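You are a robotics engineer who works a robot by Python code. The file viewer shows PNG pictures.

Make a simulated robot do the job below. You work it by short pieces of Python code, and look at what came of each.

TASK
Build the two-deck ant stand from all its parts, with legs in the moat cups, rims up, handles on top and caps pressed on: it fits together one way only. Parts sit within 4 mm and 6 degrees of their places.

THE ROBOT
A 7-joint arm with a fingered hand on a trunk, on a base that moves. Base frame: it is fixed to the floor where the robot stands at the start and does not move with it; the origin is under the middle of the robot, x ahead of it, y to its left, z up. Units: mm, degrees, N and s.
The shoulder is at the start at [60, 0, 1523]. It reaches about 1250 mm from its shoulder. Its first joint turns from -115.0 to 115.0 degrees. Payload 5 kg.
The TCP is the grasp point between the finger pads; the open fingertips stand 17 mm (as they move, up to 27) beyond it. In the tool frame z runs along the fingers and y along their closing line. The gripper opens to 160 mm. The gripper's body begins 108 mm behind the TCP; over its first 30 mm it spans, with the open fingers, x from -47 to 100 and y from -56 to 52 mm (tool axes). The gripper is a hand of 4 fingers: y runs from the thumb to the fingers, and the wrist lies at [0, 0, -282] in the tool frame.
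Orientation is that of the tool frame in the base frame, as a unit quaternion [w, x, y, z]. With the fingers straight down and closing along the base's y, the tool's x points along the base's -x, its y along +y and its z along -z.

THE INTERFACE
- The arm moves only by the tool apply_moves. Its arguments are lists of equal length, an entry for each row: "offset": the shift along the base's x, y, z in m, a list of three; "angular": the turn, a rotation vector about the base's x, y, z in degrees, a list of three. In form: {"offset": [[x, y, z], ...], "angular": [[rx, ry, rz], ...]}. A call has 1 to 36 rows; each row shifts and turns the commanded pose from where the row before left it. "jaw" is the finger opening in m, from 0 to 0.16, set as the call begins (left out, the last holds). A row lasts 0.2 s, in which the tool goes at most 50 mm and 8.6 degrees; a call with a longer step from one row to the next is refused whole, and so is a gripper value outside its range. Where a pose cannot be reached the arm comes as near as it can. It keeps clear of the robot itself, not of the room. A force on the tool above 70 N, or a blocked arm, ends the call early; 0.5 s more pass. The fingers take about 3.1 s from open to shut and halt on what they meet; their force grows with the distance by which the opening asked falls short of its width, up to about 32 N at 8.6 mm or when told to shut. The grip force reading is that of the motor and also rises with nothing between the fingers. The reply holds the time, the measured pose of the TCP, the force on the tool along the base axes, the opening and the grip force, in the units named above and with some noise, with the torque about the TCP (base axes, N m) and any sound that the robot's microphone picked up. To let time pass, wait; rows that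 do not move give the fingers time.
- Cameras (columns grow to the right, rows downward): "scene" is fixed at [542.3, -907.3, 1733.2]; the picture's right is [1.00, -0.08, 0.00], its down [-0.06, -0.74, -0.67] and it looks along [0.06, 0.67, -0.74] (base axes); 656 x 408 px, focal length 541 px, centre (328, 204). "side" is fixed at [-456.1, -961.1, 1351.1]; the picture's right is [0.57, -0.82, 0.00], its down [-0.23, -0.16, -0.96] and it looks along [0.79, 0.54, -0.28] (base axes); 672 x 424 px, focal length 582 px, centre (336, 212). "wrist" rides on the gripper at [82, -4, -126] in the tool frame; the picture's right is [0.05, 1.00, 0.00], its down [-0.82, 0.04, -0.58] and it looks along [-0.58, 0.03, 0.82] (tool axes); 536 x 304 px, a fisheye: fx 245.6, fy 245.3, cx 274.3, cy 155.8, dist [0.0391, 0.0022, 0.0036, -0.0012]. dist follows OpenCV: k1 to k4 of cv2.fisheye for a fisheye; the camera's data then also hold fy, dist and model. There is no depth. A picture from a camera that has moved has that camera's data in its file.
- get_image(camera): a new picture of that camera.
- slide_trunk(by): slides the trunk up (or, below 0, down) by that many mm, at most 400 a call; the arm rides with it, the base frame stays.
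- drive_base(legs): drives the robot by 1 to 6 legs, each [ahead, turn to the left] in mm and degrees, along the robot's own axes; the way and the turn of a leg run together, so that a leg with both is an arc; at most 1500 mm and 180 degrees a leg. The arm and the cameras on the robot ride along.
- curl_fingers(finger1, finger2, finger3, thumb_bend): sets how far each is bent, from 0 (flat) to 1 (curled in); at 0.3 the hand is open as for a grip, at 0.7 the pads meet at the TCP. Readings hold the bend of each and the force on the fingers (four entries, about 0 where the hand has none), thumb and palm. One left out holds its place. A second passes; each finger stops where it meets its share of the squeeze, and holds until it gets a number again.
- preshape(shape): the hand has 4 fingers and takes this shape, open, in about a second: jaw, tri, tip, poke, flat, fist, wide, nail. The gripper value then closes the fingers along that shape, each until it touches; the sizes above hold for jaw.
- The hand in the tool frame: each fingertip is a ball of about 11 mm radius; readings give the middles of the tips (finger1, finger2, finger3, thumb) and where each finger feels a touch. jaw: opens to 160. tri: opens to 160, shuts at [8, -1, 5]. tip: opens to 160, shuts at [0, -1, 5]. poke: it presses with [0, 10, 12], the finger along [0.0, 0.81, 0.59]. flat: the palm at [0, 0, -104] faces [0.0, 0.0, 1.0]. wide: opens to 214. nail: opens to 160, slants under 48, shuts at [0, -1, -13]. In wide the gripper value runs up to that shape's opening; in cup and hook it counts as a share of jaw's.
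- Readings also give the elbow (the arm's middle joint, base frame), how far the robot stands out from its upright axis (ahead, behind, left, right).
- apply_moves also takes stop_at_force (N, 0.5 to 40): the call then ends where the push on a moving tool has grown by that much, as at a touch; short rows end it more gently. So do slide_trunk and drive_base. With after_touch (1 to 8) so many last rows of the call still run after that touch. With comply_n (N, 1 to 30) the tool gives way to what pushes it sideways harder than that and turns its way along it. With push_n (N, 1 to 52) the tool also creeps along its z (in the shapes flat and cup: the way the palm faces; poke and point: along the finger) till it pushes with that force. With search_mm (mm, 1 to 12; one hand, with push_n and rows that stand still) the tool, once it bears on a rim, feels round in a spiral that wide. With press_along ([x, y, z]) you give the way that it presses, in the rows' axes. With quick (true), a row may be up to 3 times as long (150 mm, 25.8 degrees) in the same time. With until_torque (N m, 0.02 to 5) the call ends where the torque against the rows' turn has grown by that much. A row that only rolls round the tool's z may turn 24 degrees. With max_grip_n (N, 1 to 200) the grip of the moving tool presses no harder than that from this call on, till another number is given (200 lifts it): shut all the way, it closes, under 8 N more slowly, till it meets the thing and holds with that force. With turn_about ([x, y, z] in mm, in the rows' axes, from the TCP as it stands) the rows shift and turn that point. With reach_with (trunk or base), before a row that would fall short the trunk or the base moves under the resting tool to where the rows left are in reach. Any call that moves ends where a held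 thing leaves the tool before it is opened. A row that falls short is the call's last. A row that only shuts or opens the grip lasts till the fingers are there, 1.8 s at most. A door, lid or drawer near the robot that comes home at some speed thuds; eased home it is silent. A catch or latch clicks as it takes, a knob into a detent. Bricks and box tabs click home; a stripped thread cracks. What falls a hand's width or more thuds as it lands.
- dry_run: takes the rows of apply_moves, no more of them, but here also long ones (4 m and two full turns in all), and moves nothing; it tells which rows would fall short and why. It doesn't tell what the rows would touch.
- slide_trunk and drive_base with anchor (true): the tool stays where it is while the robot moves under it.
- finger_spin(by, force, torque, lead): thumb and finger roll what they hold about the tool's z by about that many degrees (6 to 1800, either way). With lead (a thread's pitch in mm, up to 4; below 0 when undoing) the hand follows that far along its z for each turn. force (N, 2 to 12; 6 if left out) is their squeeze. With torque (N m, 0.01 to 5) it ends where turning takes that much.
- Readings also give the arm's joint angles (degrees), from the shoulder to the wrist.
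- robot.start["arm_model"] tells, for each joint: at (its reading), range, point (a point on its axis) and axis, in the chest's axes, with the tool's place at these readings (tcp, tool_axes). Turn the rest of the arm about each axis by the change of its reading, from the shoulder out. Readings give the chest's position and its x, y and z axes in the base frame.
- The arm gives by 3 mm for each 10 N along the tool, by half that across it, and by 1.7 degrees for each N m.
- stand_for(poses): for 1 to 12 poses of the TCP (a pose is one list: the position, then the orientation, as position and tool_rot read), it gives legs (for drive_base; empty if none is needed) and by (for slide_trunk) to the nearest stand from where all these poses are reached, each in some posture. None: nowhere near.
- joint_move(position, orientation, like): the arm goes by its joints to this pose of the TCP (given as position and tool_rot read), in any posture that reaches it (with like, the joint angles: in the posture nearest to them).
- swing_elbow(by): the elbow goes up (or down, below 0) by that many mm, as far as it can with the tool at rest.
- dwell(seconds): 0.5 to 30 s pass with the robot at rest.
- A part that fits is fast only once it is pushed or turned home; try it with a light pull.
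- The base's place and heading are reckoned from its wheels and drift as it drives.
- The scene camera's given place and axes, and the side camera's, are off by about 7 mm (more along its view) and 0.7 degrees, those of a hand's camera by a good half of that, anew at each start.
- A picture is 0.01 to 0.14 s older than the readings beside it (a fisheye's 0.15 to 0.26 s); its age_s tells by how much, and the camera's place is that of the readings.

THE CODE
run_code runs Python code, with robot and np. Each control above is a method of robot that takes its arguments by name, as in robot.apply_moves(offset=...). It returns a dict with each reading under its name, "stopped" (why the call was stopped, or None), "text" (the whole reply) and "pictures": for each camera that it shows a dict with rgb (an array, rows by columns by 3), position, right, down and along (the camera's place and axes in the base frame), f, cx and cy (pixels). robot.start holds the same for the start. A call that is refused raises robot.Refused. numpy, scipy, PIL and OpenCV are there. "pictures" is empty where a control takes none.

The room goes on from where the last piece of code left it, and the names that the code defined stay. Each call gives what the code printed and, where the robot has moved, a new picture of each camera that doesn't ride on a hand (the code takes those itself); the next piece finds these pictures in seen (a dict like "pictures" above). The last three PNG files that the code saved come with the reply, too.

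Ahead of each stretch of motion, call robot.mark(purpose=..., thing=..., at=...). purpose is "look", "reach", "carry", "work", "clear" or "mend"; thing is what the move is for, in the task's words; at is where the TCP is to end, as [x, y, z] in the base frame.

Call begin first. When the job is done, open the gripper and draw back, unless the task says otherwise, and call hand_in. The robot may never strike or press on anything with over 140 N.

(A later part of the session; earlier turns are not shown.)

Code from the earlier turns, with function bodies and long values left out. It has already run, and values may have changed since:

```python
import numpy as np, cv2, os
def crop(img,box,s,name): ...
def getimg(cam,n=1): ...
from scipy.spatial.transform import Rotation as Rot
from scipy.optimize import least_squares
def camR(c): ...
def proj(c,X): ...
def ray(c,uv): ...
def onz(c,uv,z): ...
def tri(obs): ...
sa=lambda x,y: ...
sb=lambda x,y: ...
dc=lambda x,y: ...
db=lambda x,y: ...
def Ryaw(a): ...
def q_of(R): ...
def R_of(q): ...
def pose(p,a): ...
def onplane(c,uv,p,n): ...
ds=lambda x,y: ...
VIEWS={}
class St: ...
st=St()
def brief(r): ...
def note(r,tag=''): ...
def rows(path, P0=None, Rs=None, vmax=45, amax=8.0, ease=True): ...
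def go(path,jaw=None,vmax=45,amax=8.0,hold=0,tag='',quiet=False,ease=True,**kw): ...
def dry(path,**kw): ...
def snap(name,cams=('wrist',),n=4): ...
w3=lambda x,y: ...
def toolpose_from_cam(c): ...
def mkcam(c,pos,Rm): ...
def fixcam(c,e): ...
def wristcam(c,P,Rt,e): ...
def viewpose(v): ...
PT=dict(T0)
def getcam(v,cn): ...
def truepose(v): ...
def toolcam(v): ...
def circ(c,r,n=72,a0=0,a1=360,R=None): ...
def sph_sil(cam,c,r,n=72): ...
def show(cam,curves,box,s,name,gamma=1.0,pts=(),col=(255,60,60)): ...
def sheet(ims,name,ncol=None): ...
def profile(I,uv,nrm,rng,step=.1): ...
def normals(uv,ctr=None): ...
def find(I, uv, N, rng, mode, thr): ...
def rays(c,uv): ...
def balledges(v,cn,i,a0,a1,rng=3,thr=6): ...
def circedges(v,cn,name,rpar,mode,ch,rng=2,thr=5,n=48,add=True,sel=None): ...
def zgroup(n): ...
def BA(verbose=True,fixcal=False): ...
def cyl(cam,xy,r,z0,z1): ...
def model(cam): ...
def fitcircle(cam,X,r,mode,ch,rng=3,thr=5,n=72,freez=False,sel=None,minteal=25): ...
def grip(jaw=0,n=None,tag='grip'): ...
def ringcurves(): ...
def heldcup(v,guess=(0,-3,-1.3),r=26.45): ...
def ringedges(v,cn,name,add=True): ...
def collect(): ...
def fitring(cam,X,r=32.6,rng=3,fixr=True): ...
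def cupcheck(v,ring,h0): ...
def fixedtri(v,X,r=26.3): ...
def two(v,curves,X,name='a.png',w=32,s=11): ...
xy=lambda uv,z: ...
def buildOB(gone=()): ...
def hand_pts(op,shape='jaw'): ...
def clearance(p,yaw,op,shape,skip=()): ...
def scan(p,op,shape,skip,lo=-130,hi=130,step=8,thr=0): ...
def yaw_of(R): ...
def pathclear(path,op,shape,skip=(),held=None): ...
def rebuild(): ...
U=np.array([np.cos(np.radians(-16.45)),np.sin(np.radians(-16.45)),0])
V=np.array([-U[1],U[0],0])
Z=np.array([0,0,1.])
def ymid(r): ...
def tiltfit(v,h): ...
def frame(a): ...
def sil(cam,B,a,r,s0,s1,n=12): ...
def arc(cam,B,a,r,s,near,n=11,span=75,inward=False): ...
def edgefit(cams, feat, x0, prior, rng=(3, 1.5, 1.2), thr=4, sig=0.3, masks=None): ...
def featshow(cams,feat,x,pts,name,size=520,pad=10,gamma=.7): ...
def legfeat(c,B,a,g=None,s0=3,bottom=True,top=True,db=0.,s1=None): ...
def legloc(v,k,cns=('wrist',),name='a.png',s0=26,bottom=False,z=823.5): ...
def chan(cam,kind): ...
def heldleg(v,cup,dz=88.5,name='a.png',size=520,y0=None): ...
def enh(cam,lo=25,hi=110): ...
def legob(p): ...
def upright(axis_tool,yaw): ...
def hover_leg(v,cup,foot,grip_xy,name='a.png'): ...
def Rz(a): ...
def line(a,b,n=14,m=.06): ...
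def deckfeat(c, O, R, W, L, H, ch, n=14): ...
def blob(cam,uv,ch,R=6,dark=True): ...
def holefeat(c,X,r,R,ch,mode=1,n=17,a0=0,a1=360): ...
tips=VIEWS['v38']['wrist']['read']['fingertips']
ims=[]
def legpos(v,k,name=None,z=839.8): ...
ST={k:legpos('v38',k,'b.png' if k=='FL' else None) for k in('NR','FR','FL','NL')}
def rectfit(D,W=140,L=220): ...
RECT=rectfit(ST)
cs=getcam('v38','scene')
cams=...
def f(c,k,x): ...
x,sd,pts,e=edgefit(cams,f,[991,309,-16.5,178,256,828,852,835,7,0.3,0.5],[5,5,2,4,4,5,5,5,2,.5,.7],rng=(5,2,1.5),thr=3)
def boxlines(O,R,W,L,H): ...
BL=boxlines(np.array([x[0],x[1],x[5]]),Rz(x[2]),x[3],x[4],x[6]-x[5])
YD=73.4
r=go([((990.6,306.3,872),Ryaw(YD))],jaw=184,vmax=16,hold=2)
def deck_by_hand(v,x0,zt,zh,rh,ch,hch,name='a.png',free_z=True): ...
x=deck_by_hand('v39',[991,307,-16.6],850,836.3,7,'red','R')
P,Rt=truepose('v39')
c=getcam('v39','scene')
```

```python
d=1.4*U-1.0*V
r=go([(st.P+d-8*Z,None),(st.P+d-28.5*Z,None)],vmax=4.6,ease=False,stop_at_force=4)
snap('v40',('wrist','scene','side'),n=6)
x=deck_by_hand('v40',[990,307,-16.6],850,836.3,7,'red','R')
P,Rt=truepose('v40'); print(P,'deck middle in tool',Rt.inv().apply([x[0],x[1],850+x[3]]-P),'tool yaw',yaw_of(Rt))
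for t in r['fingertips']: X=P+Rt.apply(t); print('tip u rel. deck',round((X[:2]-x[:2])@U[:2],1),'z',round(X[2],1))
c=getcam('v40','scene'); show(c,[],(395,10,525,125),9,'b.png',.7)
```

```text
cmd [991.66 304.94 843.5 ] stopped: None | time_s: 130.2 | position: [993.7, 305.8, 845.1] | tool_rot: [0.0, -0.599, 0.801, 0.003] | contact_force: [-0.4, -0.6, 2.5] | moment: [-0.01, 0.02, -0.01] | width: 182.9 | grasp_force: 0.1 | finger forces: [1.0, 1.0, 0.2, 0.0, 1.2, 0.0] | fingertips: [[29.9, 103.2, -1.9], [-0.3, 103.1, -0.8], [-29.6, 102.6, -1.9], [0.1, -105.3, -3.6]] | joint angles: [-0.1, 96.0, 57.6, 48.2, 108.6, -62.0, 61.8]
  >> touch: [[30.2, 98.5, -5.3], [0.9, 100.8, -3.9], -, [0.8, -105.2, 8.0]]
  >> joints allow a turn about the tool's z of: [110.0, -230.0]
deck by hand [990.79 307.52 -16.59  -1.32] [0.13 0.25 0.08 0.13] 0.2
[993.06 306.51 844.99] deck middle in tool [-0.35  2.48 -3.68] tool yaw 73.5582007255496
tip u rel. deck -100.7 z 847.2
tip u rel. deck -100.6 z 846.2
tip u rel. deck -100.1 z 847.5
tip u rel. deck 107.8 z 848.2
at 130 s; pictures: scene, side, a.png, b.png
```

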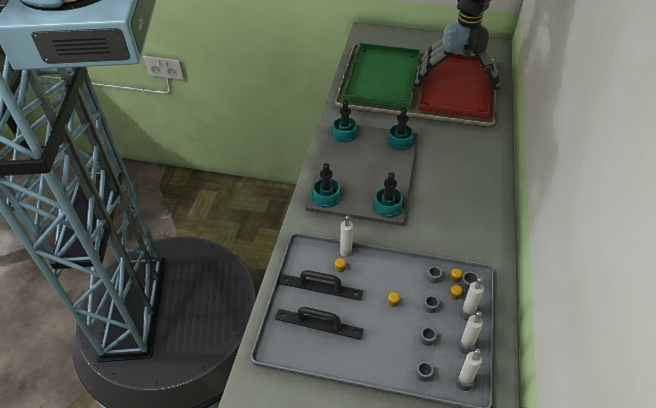

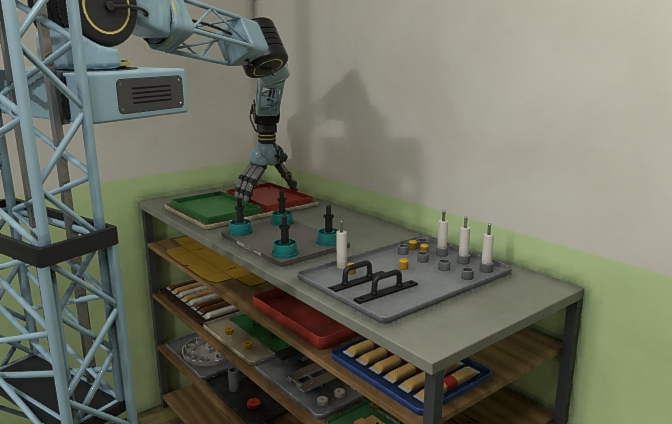

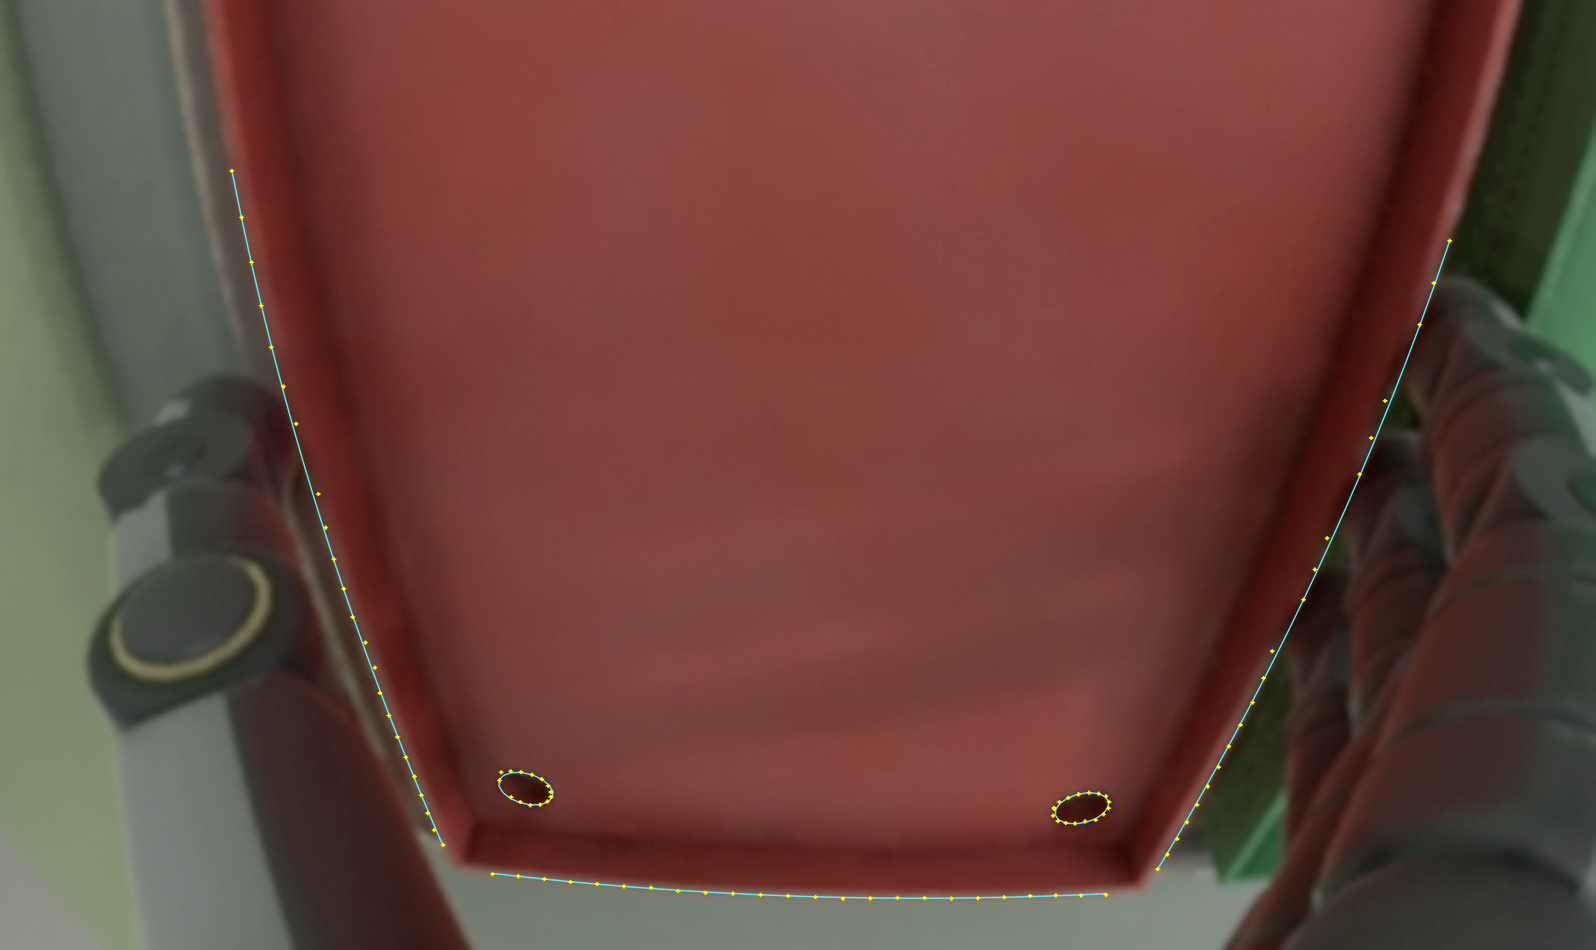

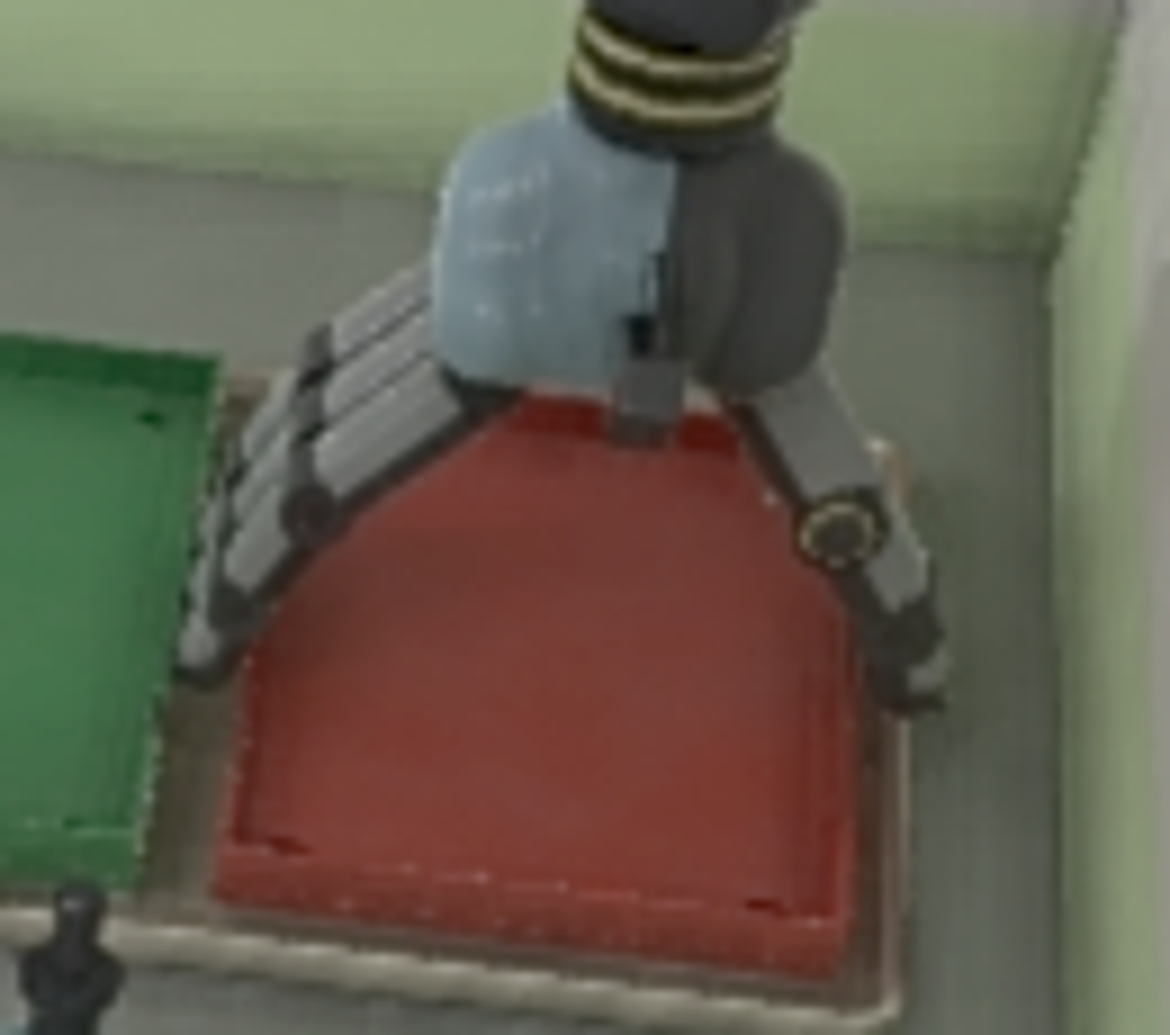

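```python
r=grip(0,25)
snap('v41',('wrist','scene','side'),n=6)
def deck_in_hand(v,x0,rh,ch,hch,name='a.png',zh=-13.7):
    ct=toolcam(v)
    # deck frame in the tool: X=-tool y, Y=-tool x, Z=-tool z; origin in the middle of the rim's top
    M=Rot.from_matrix(np.array([[0,-1,0],[-1,0,0],[0,0,-1.]]).T)
    def pose_(x): return np.array(x[:3]),Rot.from_rotvec(np.radians(x[3:6]))*M
    def f(c,k,x):
        O,R=pose_(x); W,L=181.2,261.2; F=[]
        for a,b,o,n in[((W/2,-95),(W/2,-30),(1,0,0),10),((W/2,25),(W/2,L/2),(1,0,0),14),((-W/2,-95),(-W/2,-48),(-1,0,0),8),((-W/2,50),(-W/2,L/2),(-1,0,0),12),((-W/2,L/2),(W/2,L/2),(0,1,0),20)]:
            F.append((O+R.apply(line([*a,0],[*b,0],n)),np.tile(R.apply(o),(n,1)),ch,-1))
        for s in(1,-1): F.append(holefeat(c,O+R.apply([s*70,110,zh]),rh,R,hch))
        return F
    x,sd,pts,e=edgefit({0:ct},f,x0,[4,4,4,3,3,2],rng=(5,2,1.5),thr=3); print('deck in tool',x,'sd',sd,round(e,2))
    if name: show(ct,[q[0] for q in f(ct,0,x)],(60,0,480,290),3.6,name,.7,pts[0],col=(80,255,255))
    return x,pose_(x)
xh,(Oh,Rh)=deck_in_hand('v41',[0,2,-4,0,0,0],7,'red','R')
c=getcam('v41','scene'); show(c,[],(395,10,525,125),9,'b.png',.7)
```

```text
stopped: None | time_s: 131.3 | position: [992.5, 306.5, 845.8] | tool_rot: [0.003, -0.599, 0.801, 0.0] | contact_force: [0.1, -0.1, 4.3] | moment: [-0.05, -0.08, -0.03] | width: 180.8 | grasp_force: 25.0 | finger forces: [9.0, 8.9, 8.0, 0.0, 26.5, 0.0] | fingertips: [[29.6, 99.3, 0.0], [0.2, 101.3, 0.3], [-30.3, 100.1, -0.3], [0.1, -100.4, -0.6]] | joint angles: [0.0, 95.8, 57.4, 48.6, 108.3, -61.7, 62.2]
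  >> mean force: [-0.46, 0.19, 3.69]
  >> touch: [[29.5, 91.2, -7.4], [-0.2, 90.9, -6.5], [-29.3, 90.5, -5.4], [0.2, -90.6, -4.9]]
  >> joints allow a turn about the tool's z of: [110.0, -230.0]
deck in tool [-0.09  1.59 -4.27 -0.18  0.25  0.13] sd [0.47 0.16 0.12 0.13 0.09 0.07] 0.15
at 131 s; pictures: scene, side, a.png, b.png
```

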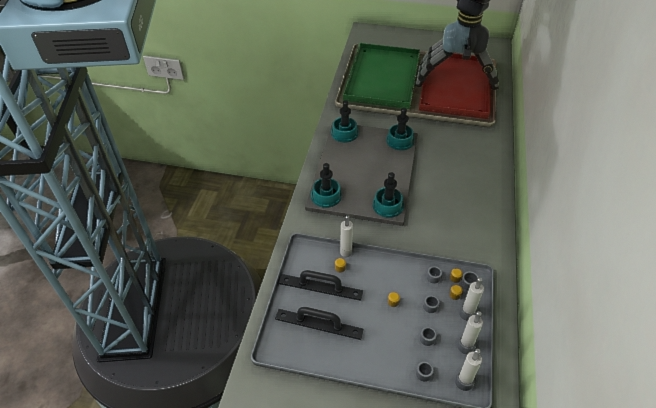

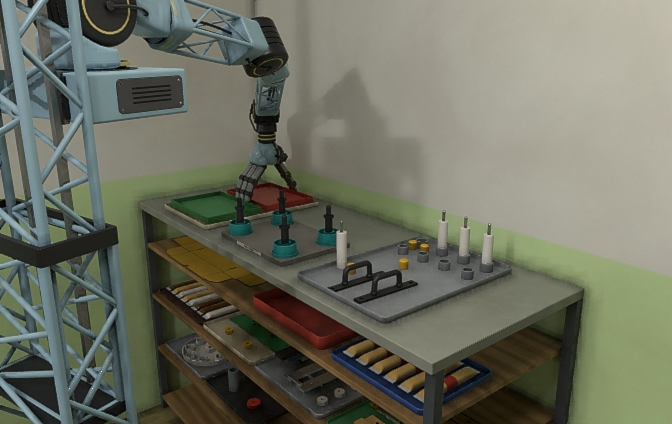

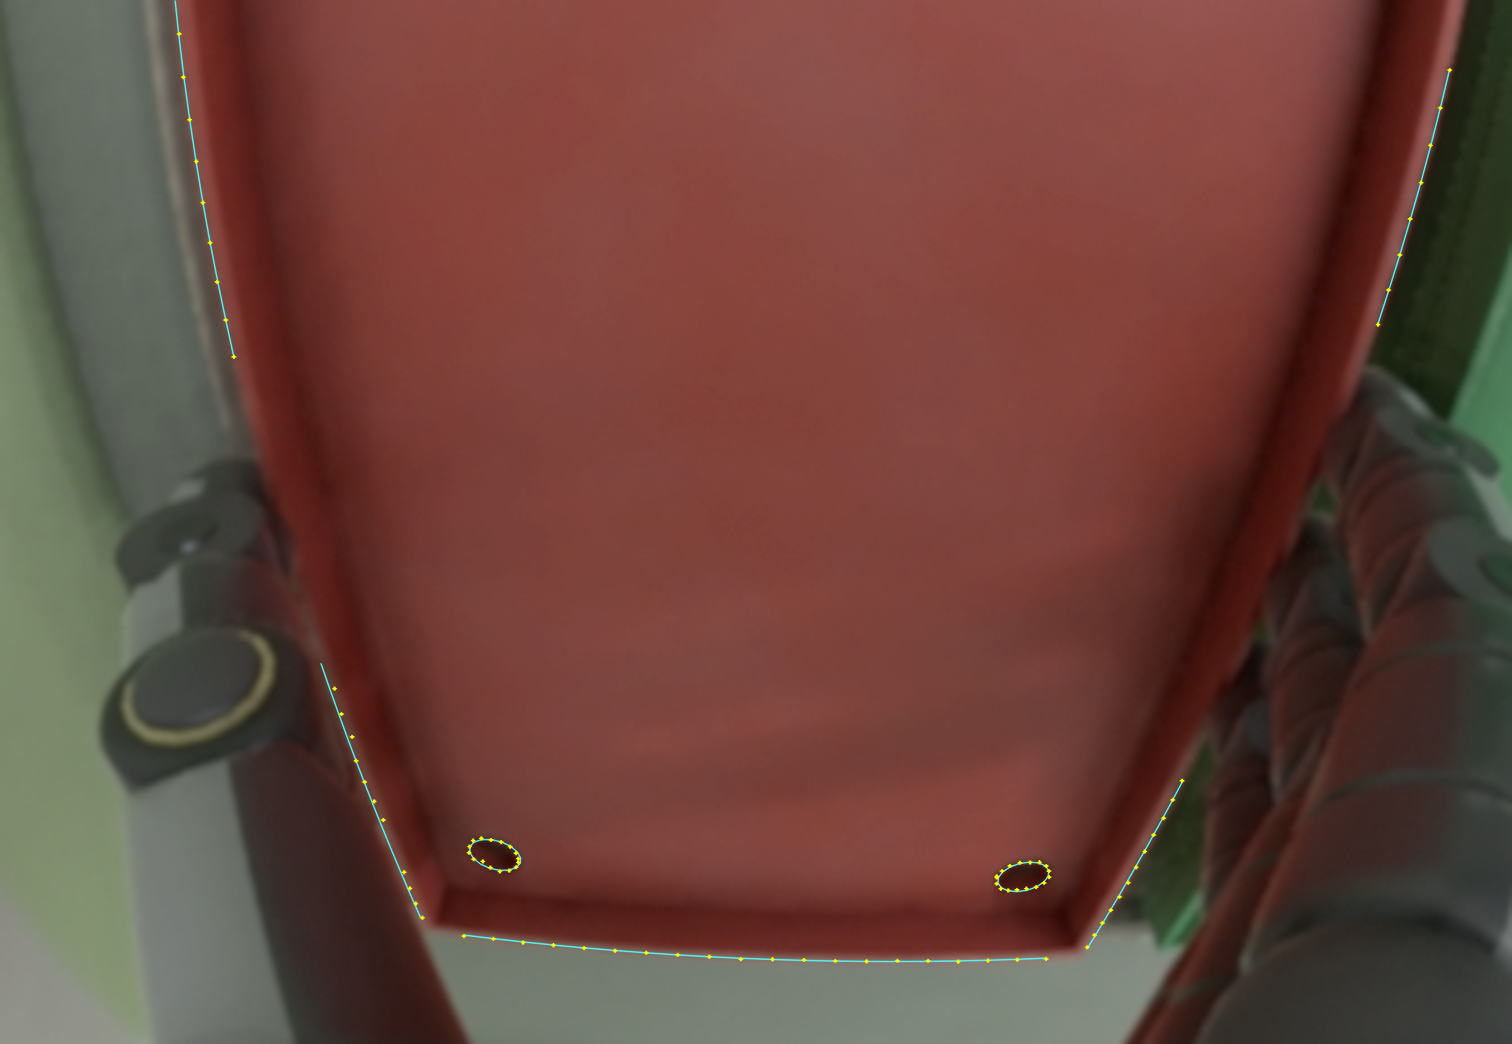

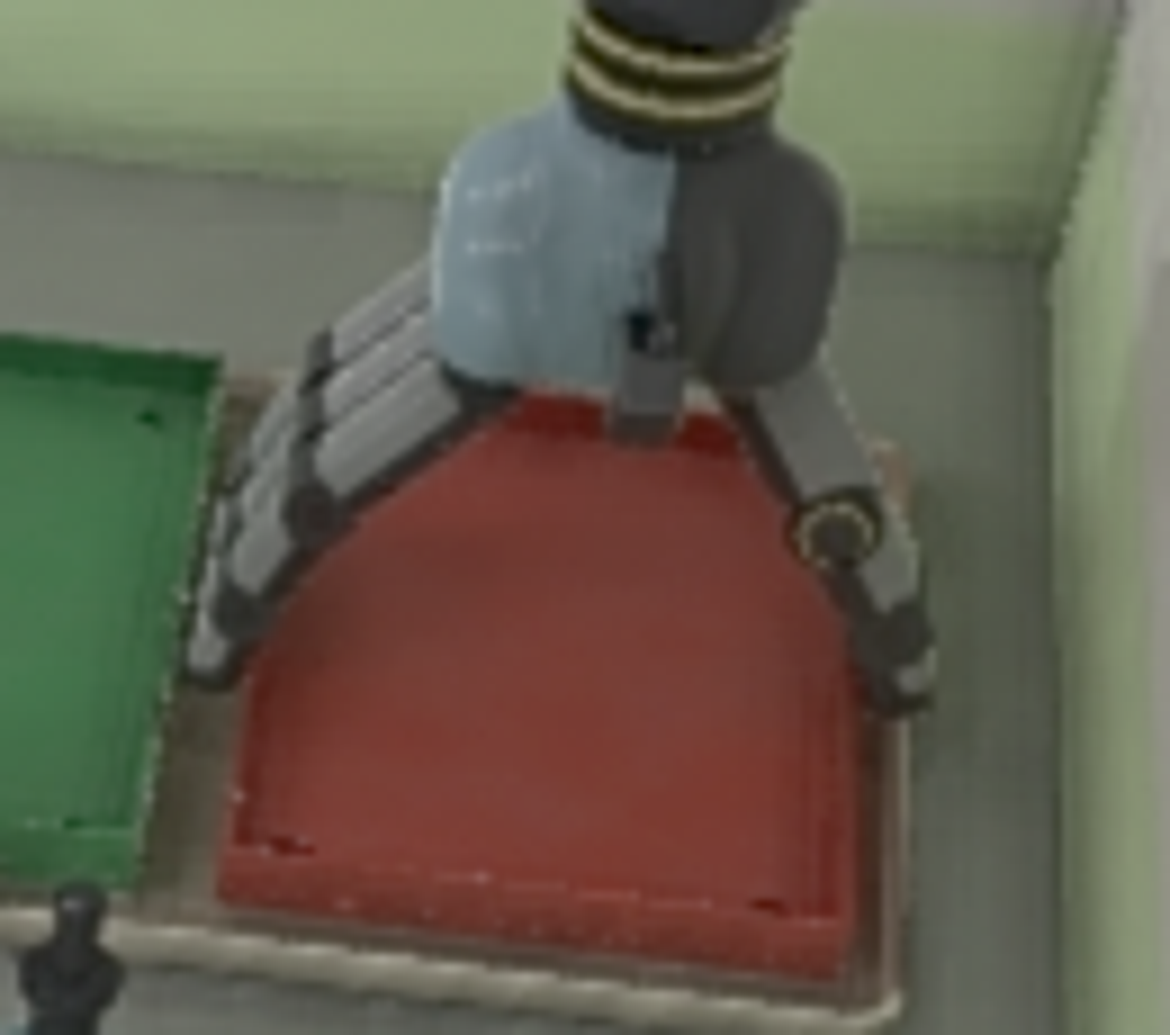

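```python
robot.mark(purpose='carry',thing='lower deck',at=[701,0,923])
r=go([(st.P+27*Z,None)],vmax=8,hold=2)
snap('v42',('wrist','scene','side'),n=6)
xh,(Oh,Rh)=deck_in_hand('v42',xh,7,'red','R')
c=getcam('v42','side'); show(c,[],(210,150,330,225),10,'b.png',.7)
```

```text
cmd [991.66 304.94 870.5 ] stopped: None | time_s: 132.8 | position: [991.9, 306.8, 871.5] | tool_rot: [0.002, -0.599, 0.801, 0.002] | contact_force: [-0.9, -0.2, -3.0] | moment: [0.0, 0.0, 0.01] | width: 180.8 | grasp_force: 25.4 | finger forces: [9.1, 9.0, 8.2, 0.1, 25.9, 0.0] | fingertips: [[29.6, 99.3, 0.0], [0.2, 101.3, 0.3], [-30.3, 100.1, -0.3], [0.1, -100.4, -0.6]] | joint angles: [1.1, 93.6, 57.8, 51.4, 108.7, -62.7, 63.3]
  >> mean force: [-0.3, 0.27, -2.99]
  >> touch: [[30.2, 91.0, -6.6], [-0.1, 91.6, -5.7], [-30.3, 90.7, -6.1], [-0.8, -89.5, -4.9]]
  >> joints allow a turn about the tool's z of: [110.0, -230.0]
deck in tool [-0.76  1.95 -4.23 -0.16  0.11  0.12] sd [0.44 0.19 0.1  0.15 0.08 0.06] 0.12
at 133 s; pictures: scene, side, a.png, b.png
```

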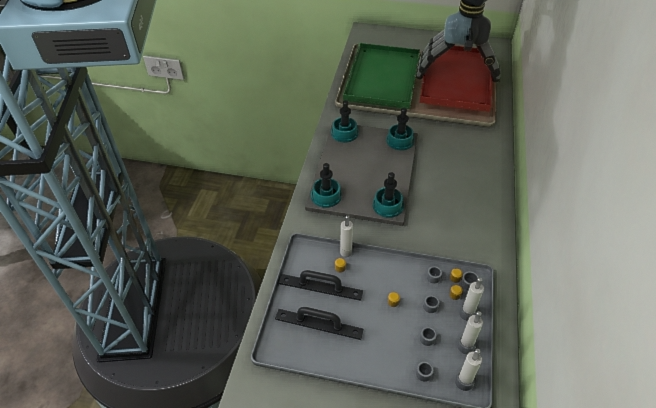

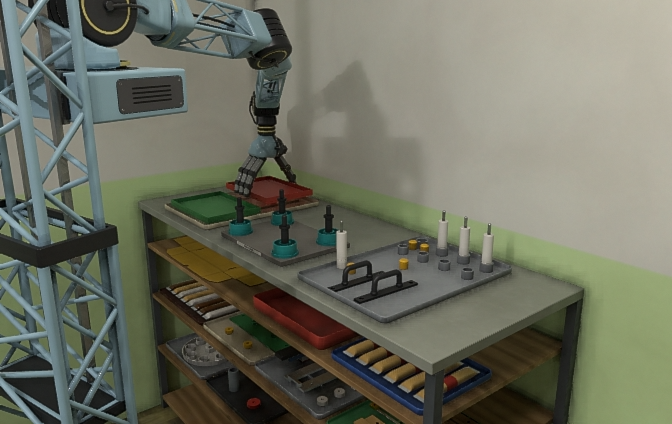

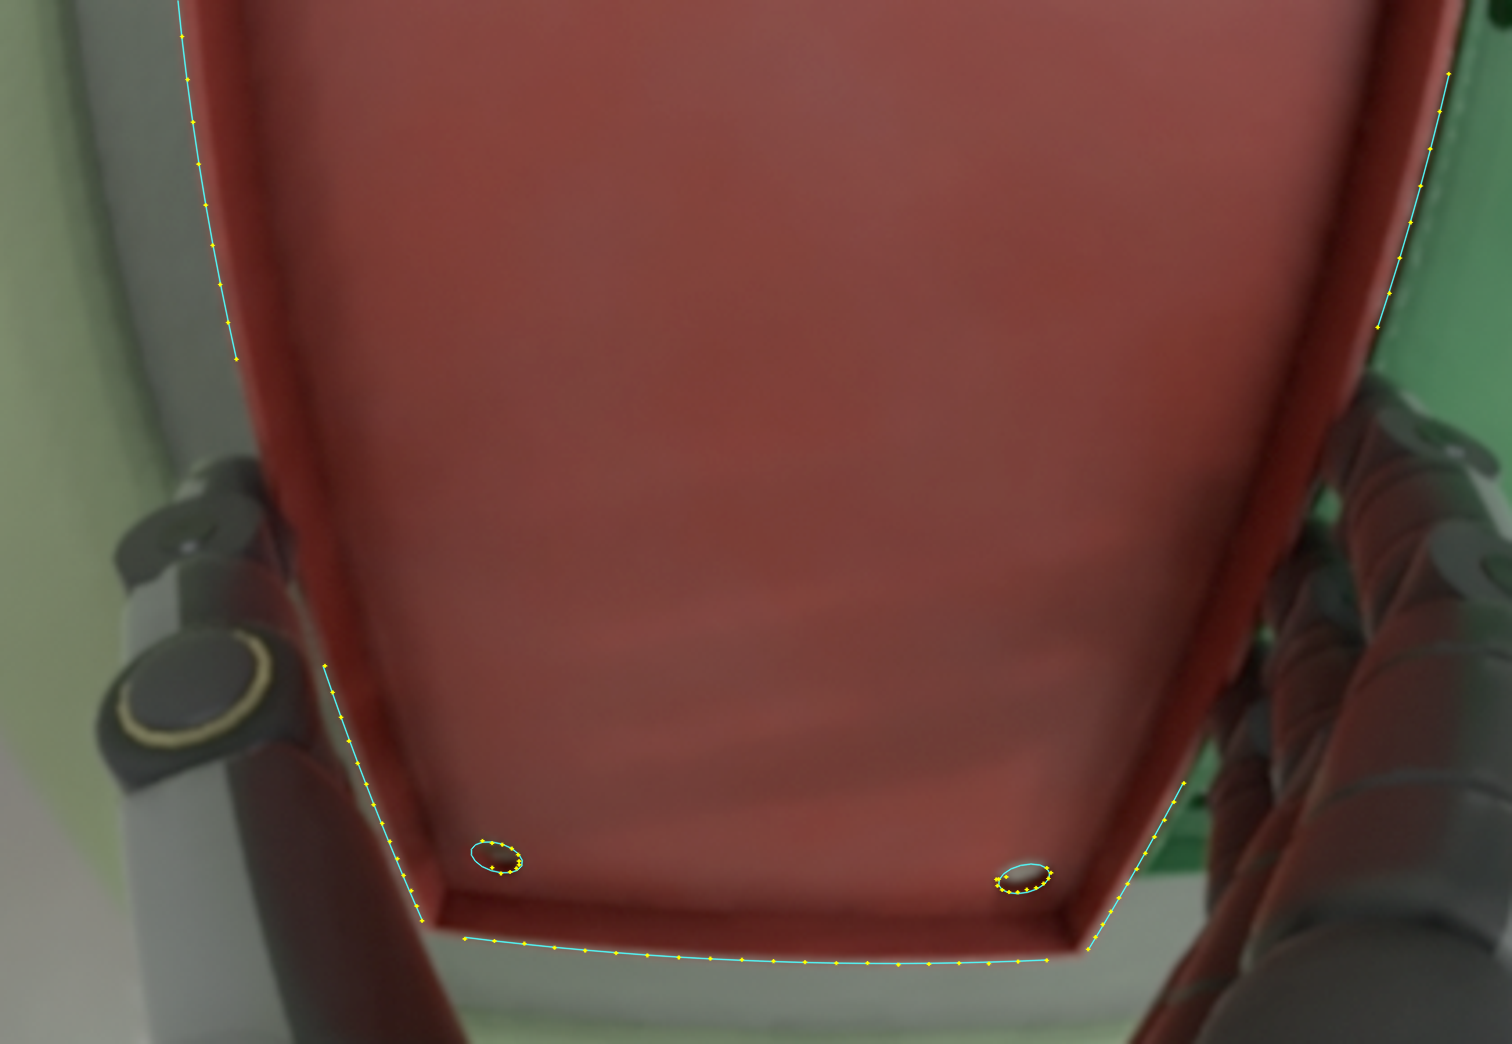

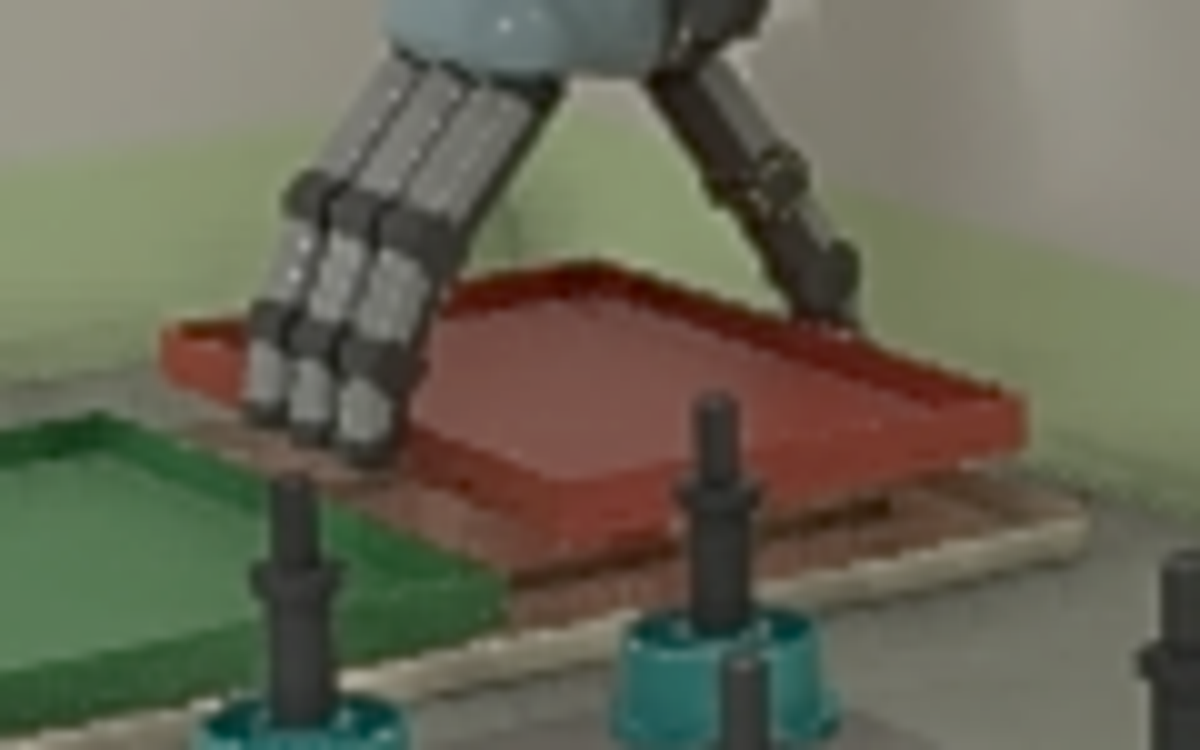

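```python
def tool_for(O_w,R_w,Oh,Rh):
    Rt=R_w*Rh.inv(); return np.array(O_w)-Rt.apply(Oh),Rt
Pt,Rtt=tool_for([RECT[0],RECT[1],933+7+18],Rz(RECT[2]),Oh,Rh); print(Pt,yaw_of(Rtt))
q=st.P.copy()
path=[(q+[0,0,55],None),((q[0]-25,q[1]-20,972),None),((Pt[0]+25,Pt[1]+25,975),Rtt),((*Pt[:2],968),None),(Pt,None)]
r=go(path,vmax=34,hold=2)
snap('v43',('wrist','scene','side'),n=8)
xh,(Oh,Rh)=deck_in_hand('v43',xh,7,'red','R')
def deck_fixed(v,O,R,ch,name='b.png',skip=None):
    cams={(v,cn):getcam(v,cn) for cn in('scene','side')}
    def pose_(x): return np.array(x[:3]),Rot.from_rotvec(np.radians(x[3:6]))*R
    def f(c,k,x):
        O_,R_=pose_(x); b=x[6 if k[1]=='scene' else 7]
        return deckfeat(c,O_+R_.apply([0,0,-18-b*.7]),R_,180+1.4*b,260+1.4*b,18+1.4*b,ch,n=24)
    x,sd,pts,e=edgefit(cams,f,[*O,0,0,0,.3,.3],[4,4,3,.3,.3,1,.7,.7],rng=(3,2,1.5),thr=5); O_,R_=pose_(x)
    print('deck by fixed',O_,'yaw',round(R_.as_euler('xyz',degrees=True)[2],2),'tilt',R_.as_euler('xyz',degrees=True)[:2],'bias',x[6:],'sd',sd,round(e,2))
    if name: featshow(cams,f,x,pts,name,size=800,pad=14)
    return O_,R_
P,Rt=truepose('v43'); Ow,Rw=P+Rt.apply(Oh),Rt*Rh; print('deck by hand',Ow,Rw.as_euler('xyz',degrees=True),'studs',RECT)
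Of,Rf=deck_fixed('v43',Ow,Rw,'red')
```

```text
[702.59  -0.56 953.78] 73.63781416196706
cmd [702.59  -0.56 953.78] stopped: None | time_s: 136.8 | position: [702.3, 0.0, 955.2] | tool_rot: [0.002, -0.598, 0.801, 0.002] | contact_force: [0.1, 0.3, -2.5] | moment: [0.03, -0.03, 0.03] | width: 177.5 | grasp_force: 24.6 | finger forces: [8.7, 8.0, 7.0, 0.0, 23.4, 0.0] | fingertips: [[30.4, 100.4, 0.9], [-0.3, 99.9, 0.1], [-29.6, 99.1, 0.8], [0.0, -101.2, -0.8]] | joint angles: [43.0, 69.5, 50.3, 120.9, 89.6, -45.7, 87.1]
  >> mean force: [-0.11, 0.0, -3.7]
  >> touch: [[29.8, 89.6, -5.1], [0.8, 89.6, -5.2], [-30.7, 90.0, -6.2], [0.5, -90.1, -5.6]]
  >> joints allow a turn about the tool's z of: [80.0, -260.0]
deck in tool [-1.05  0.9  -3.01 -0.18 -0.39  0.16] sd [0.51 0.21 0.13 0.16 0.09 0.07] 0.17
deck by hand [701.9    1.3  957.75] [  0.74   0.22 -16.63] studs [700.92   0.72 -16.49]
deck by fixed [702.13  -1.23 957.05] yaw -16.53 tilt [0.6  0.47] bias [0.67 0.85] sd [0.32 0.73 0.32 0.17 0.25 0.21 0.31 0.38] 0.15
at 137 s; pictures: scene, side, a.png, b.png
```

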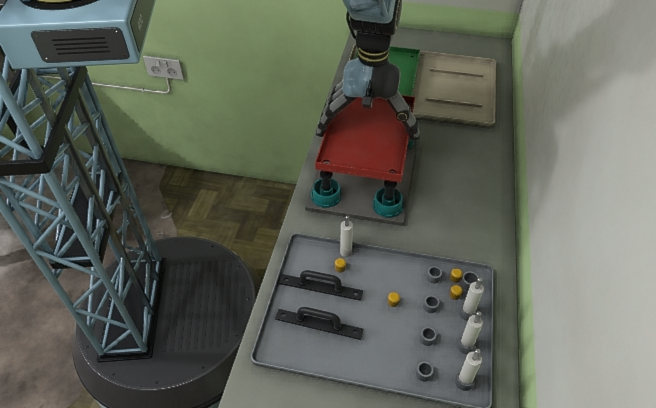

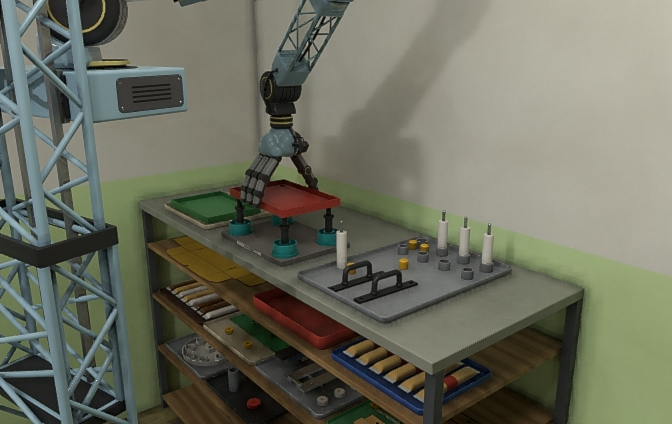

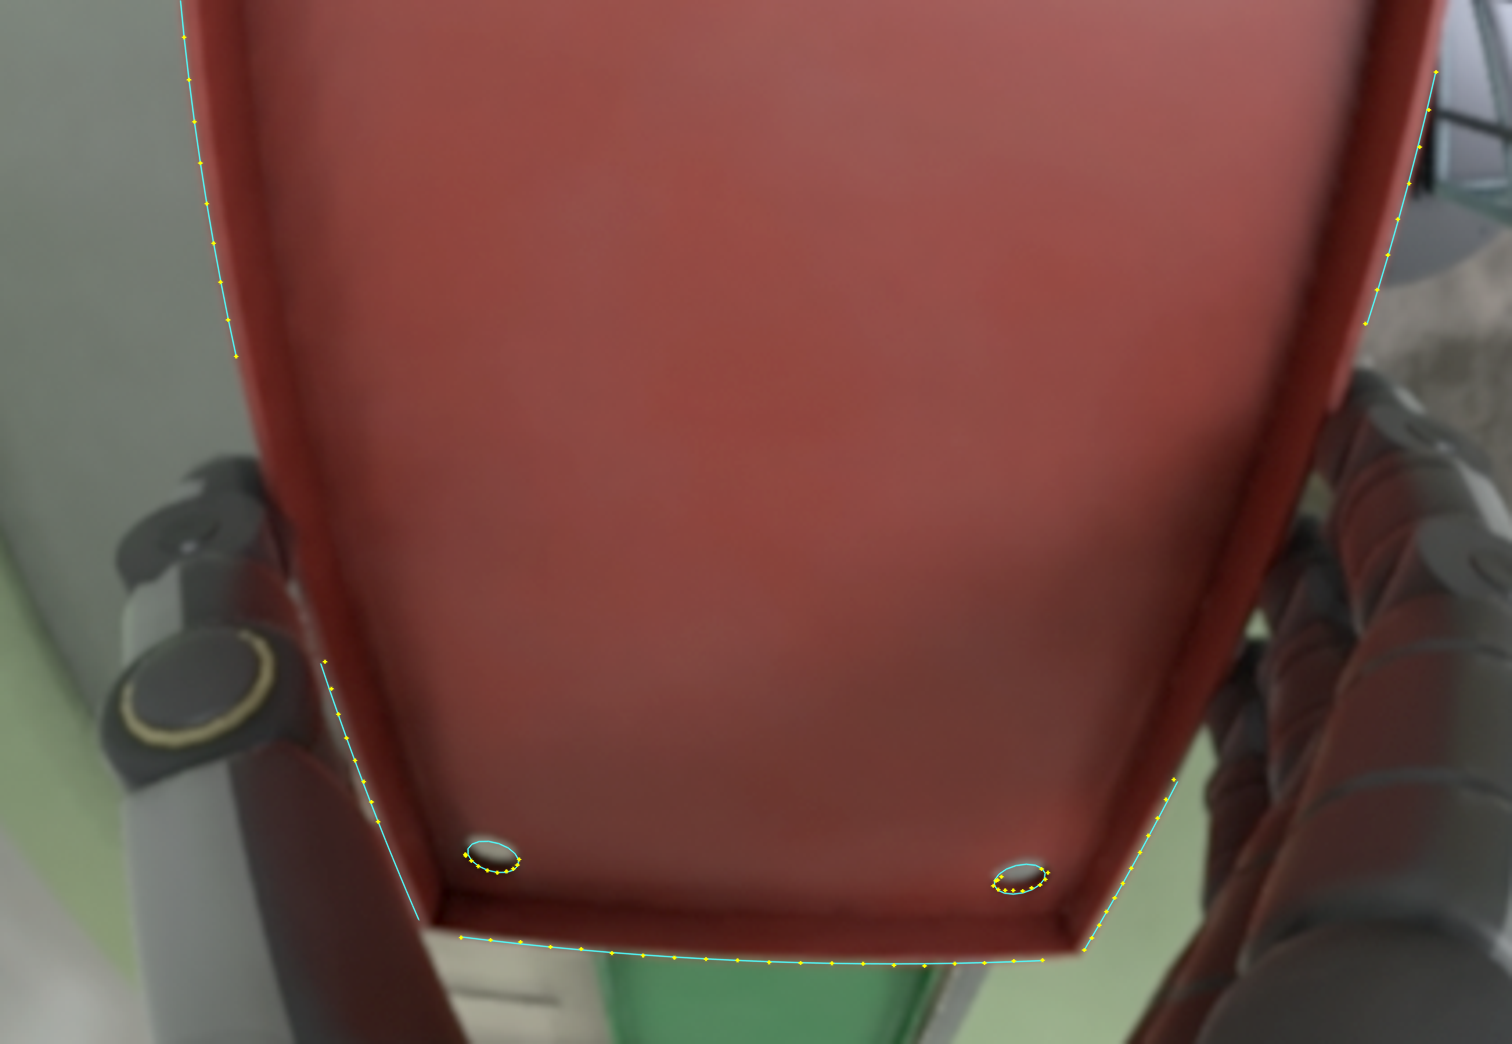

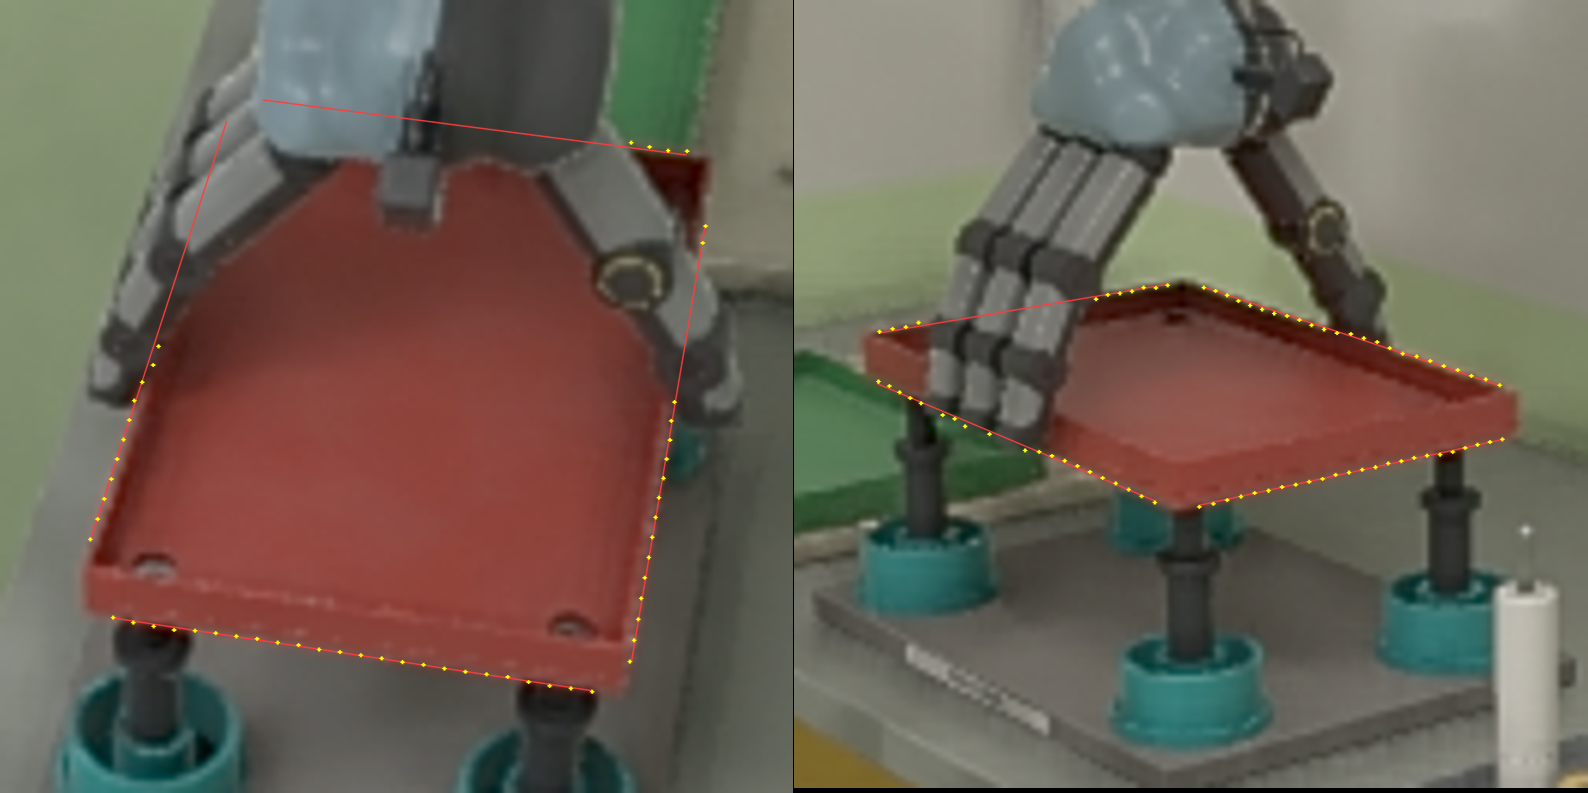

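```python
def deck_fixed(v,O,R,ch,name='b.png',Lfree=False,tp=.3):
    cams={(v,cn):getcam(v,cn) for cn in('scene','side')}
    def pose_(x): return np.array(x[:3]),Rot.from_rotvec(np.radians(x[3:6]))*R
    def f(c,k,x):
        O_,R_=pose_(x); b=x[6 if k[1]=='scene' else 7]; W,L,H=180+1.4*b,260+x[8]+1.4*b,18+x[9]+1.4*b; B=O_+R_.apply([0,0,-18-x[9]-b*.7])
        F=deckfeat(c,B,R_,W,L,H,ch,n=24)
        if k[1]=='side':
            for sx,sy in[(-1,1),(1,-1)]:
                p=np.array([sx*W/2,sy*L/2,0]); F.append((B+R_.apply(line(p+[0,0,3],p+[0,0,H-3],10,0)),np.tile(R_.apply([sx,sy,0]),(10,1)),ch,-1))
        return F
    x,sd,pts,e=edgefit(cams,f,[*O,0,0,0,.3,.3,0,0],[4,4,3,tp,tp,1,.7,.7,2 if Lfree else .01,1 if Lfree else .01],rng=(3,2,1.5),thr=5); O_,R_=pose_(x)
    print('deck by fixed',O_,'angles',R_.as_euler('xyz',degrees=True),'bias,dL,dH',x[6:],'sd',sd,round(e,2))
    if name: featshow(cams,f,x,pts,name,size=800,pad=14)
    return O_,R_
Of,Rf=deck_fixed('v43',Ow,Rw,'red',None); Of2,Rf2=deck_fixed('v43',Ow,Rw,'red',Lfree=True)
P2,Rt2=truepose('v42'); O2,R2=P2+Rt2.apply([-.76,1.95,-4.23]),Rt2*Rh; print('v42 by hand',O2); deck_fixed('v42',O2,R2,'red',None,Lfree=True,tp=1)
c=getcam('v43','scene'); ims=[]
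for sx in(-1,1):
    X=Of2+Rf2.apply([sx*70,-110,-13.7]); m=proj(c,X)[0]; k='NR' if sx<0 else 'FR'
    ims.append(show(c,[circ(X,7.3),circ([*ST[k][:2],908.7],13.6)],(m[0]-14,m[1]-10,m[0]+14,m[1]+24),20,None,.7,col=(80,255,255)))
sheet(ims,'a.png')
```

```text
deck by fixed [702.44  -0.62 956.67] angles [  0.86   0.2  -16.8 ] bias,dL,dH [ 0.6  -0.06 -0.    0.  ] sd [0.33 0.44 0.29 0.16 0.19 0.17 0.24 0.26 0.02 0.02] 0.14
deck by fixed [702.87  -0.32 958.53] angles [  0.39   0.51 -16.67] bias,dL,dH [ 0.15 -0.6   0.36  3.61] sd [0.42 0.55 0.56 0.2  0.26 0.2  0.33 0.35 1.46 1.03] 0.14
v42 by hand [990.97 307.56 875.58]
deck by fixed [991.77 306.58 874.56] angles [  0.53   0.41 -16.66] bias,dL,dH [ 0.89  0.15 -1.8   0.24] sd [0.85 1.   0.82 0.27 0.36 0.44 0.49 0.45 2.64 0.94] 0.1
at 137 s; pictures: b.png, a.png
```

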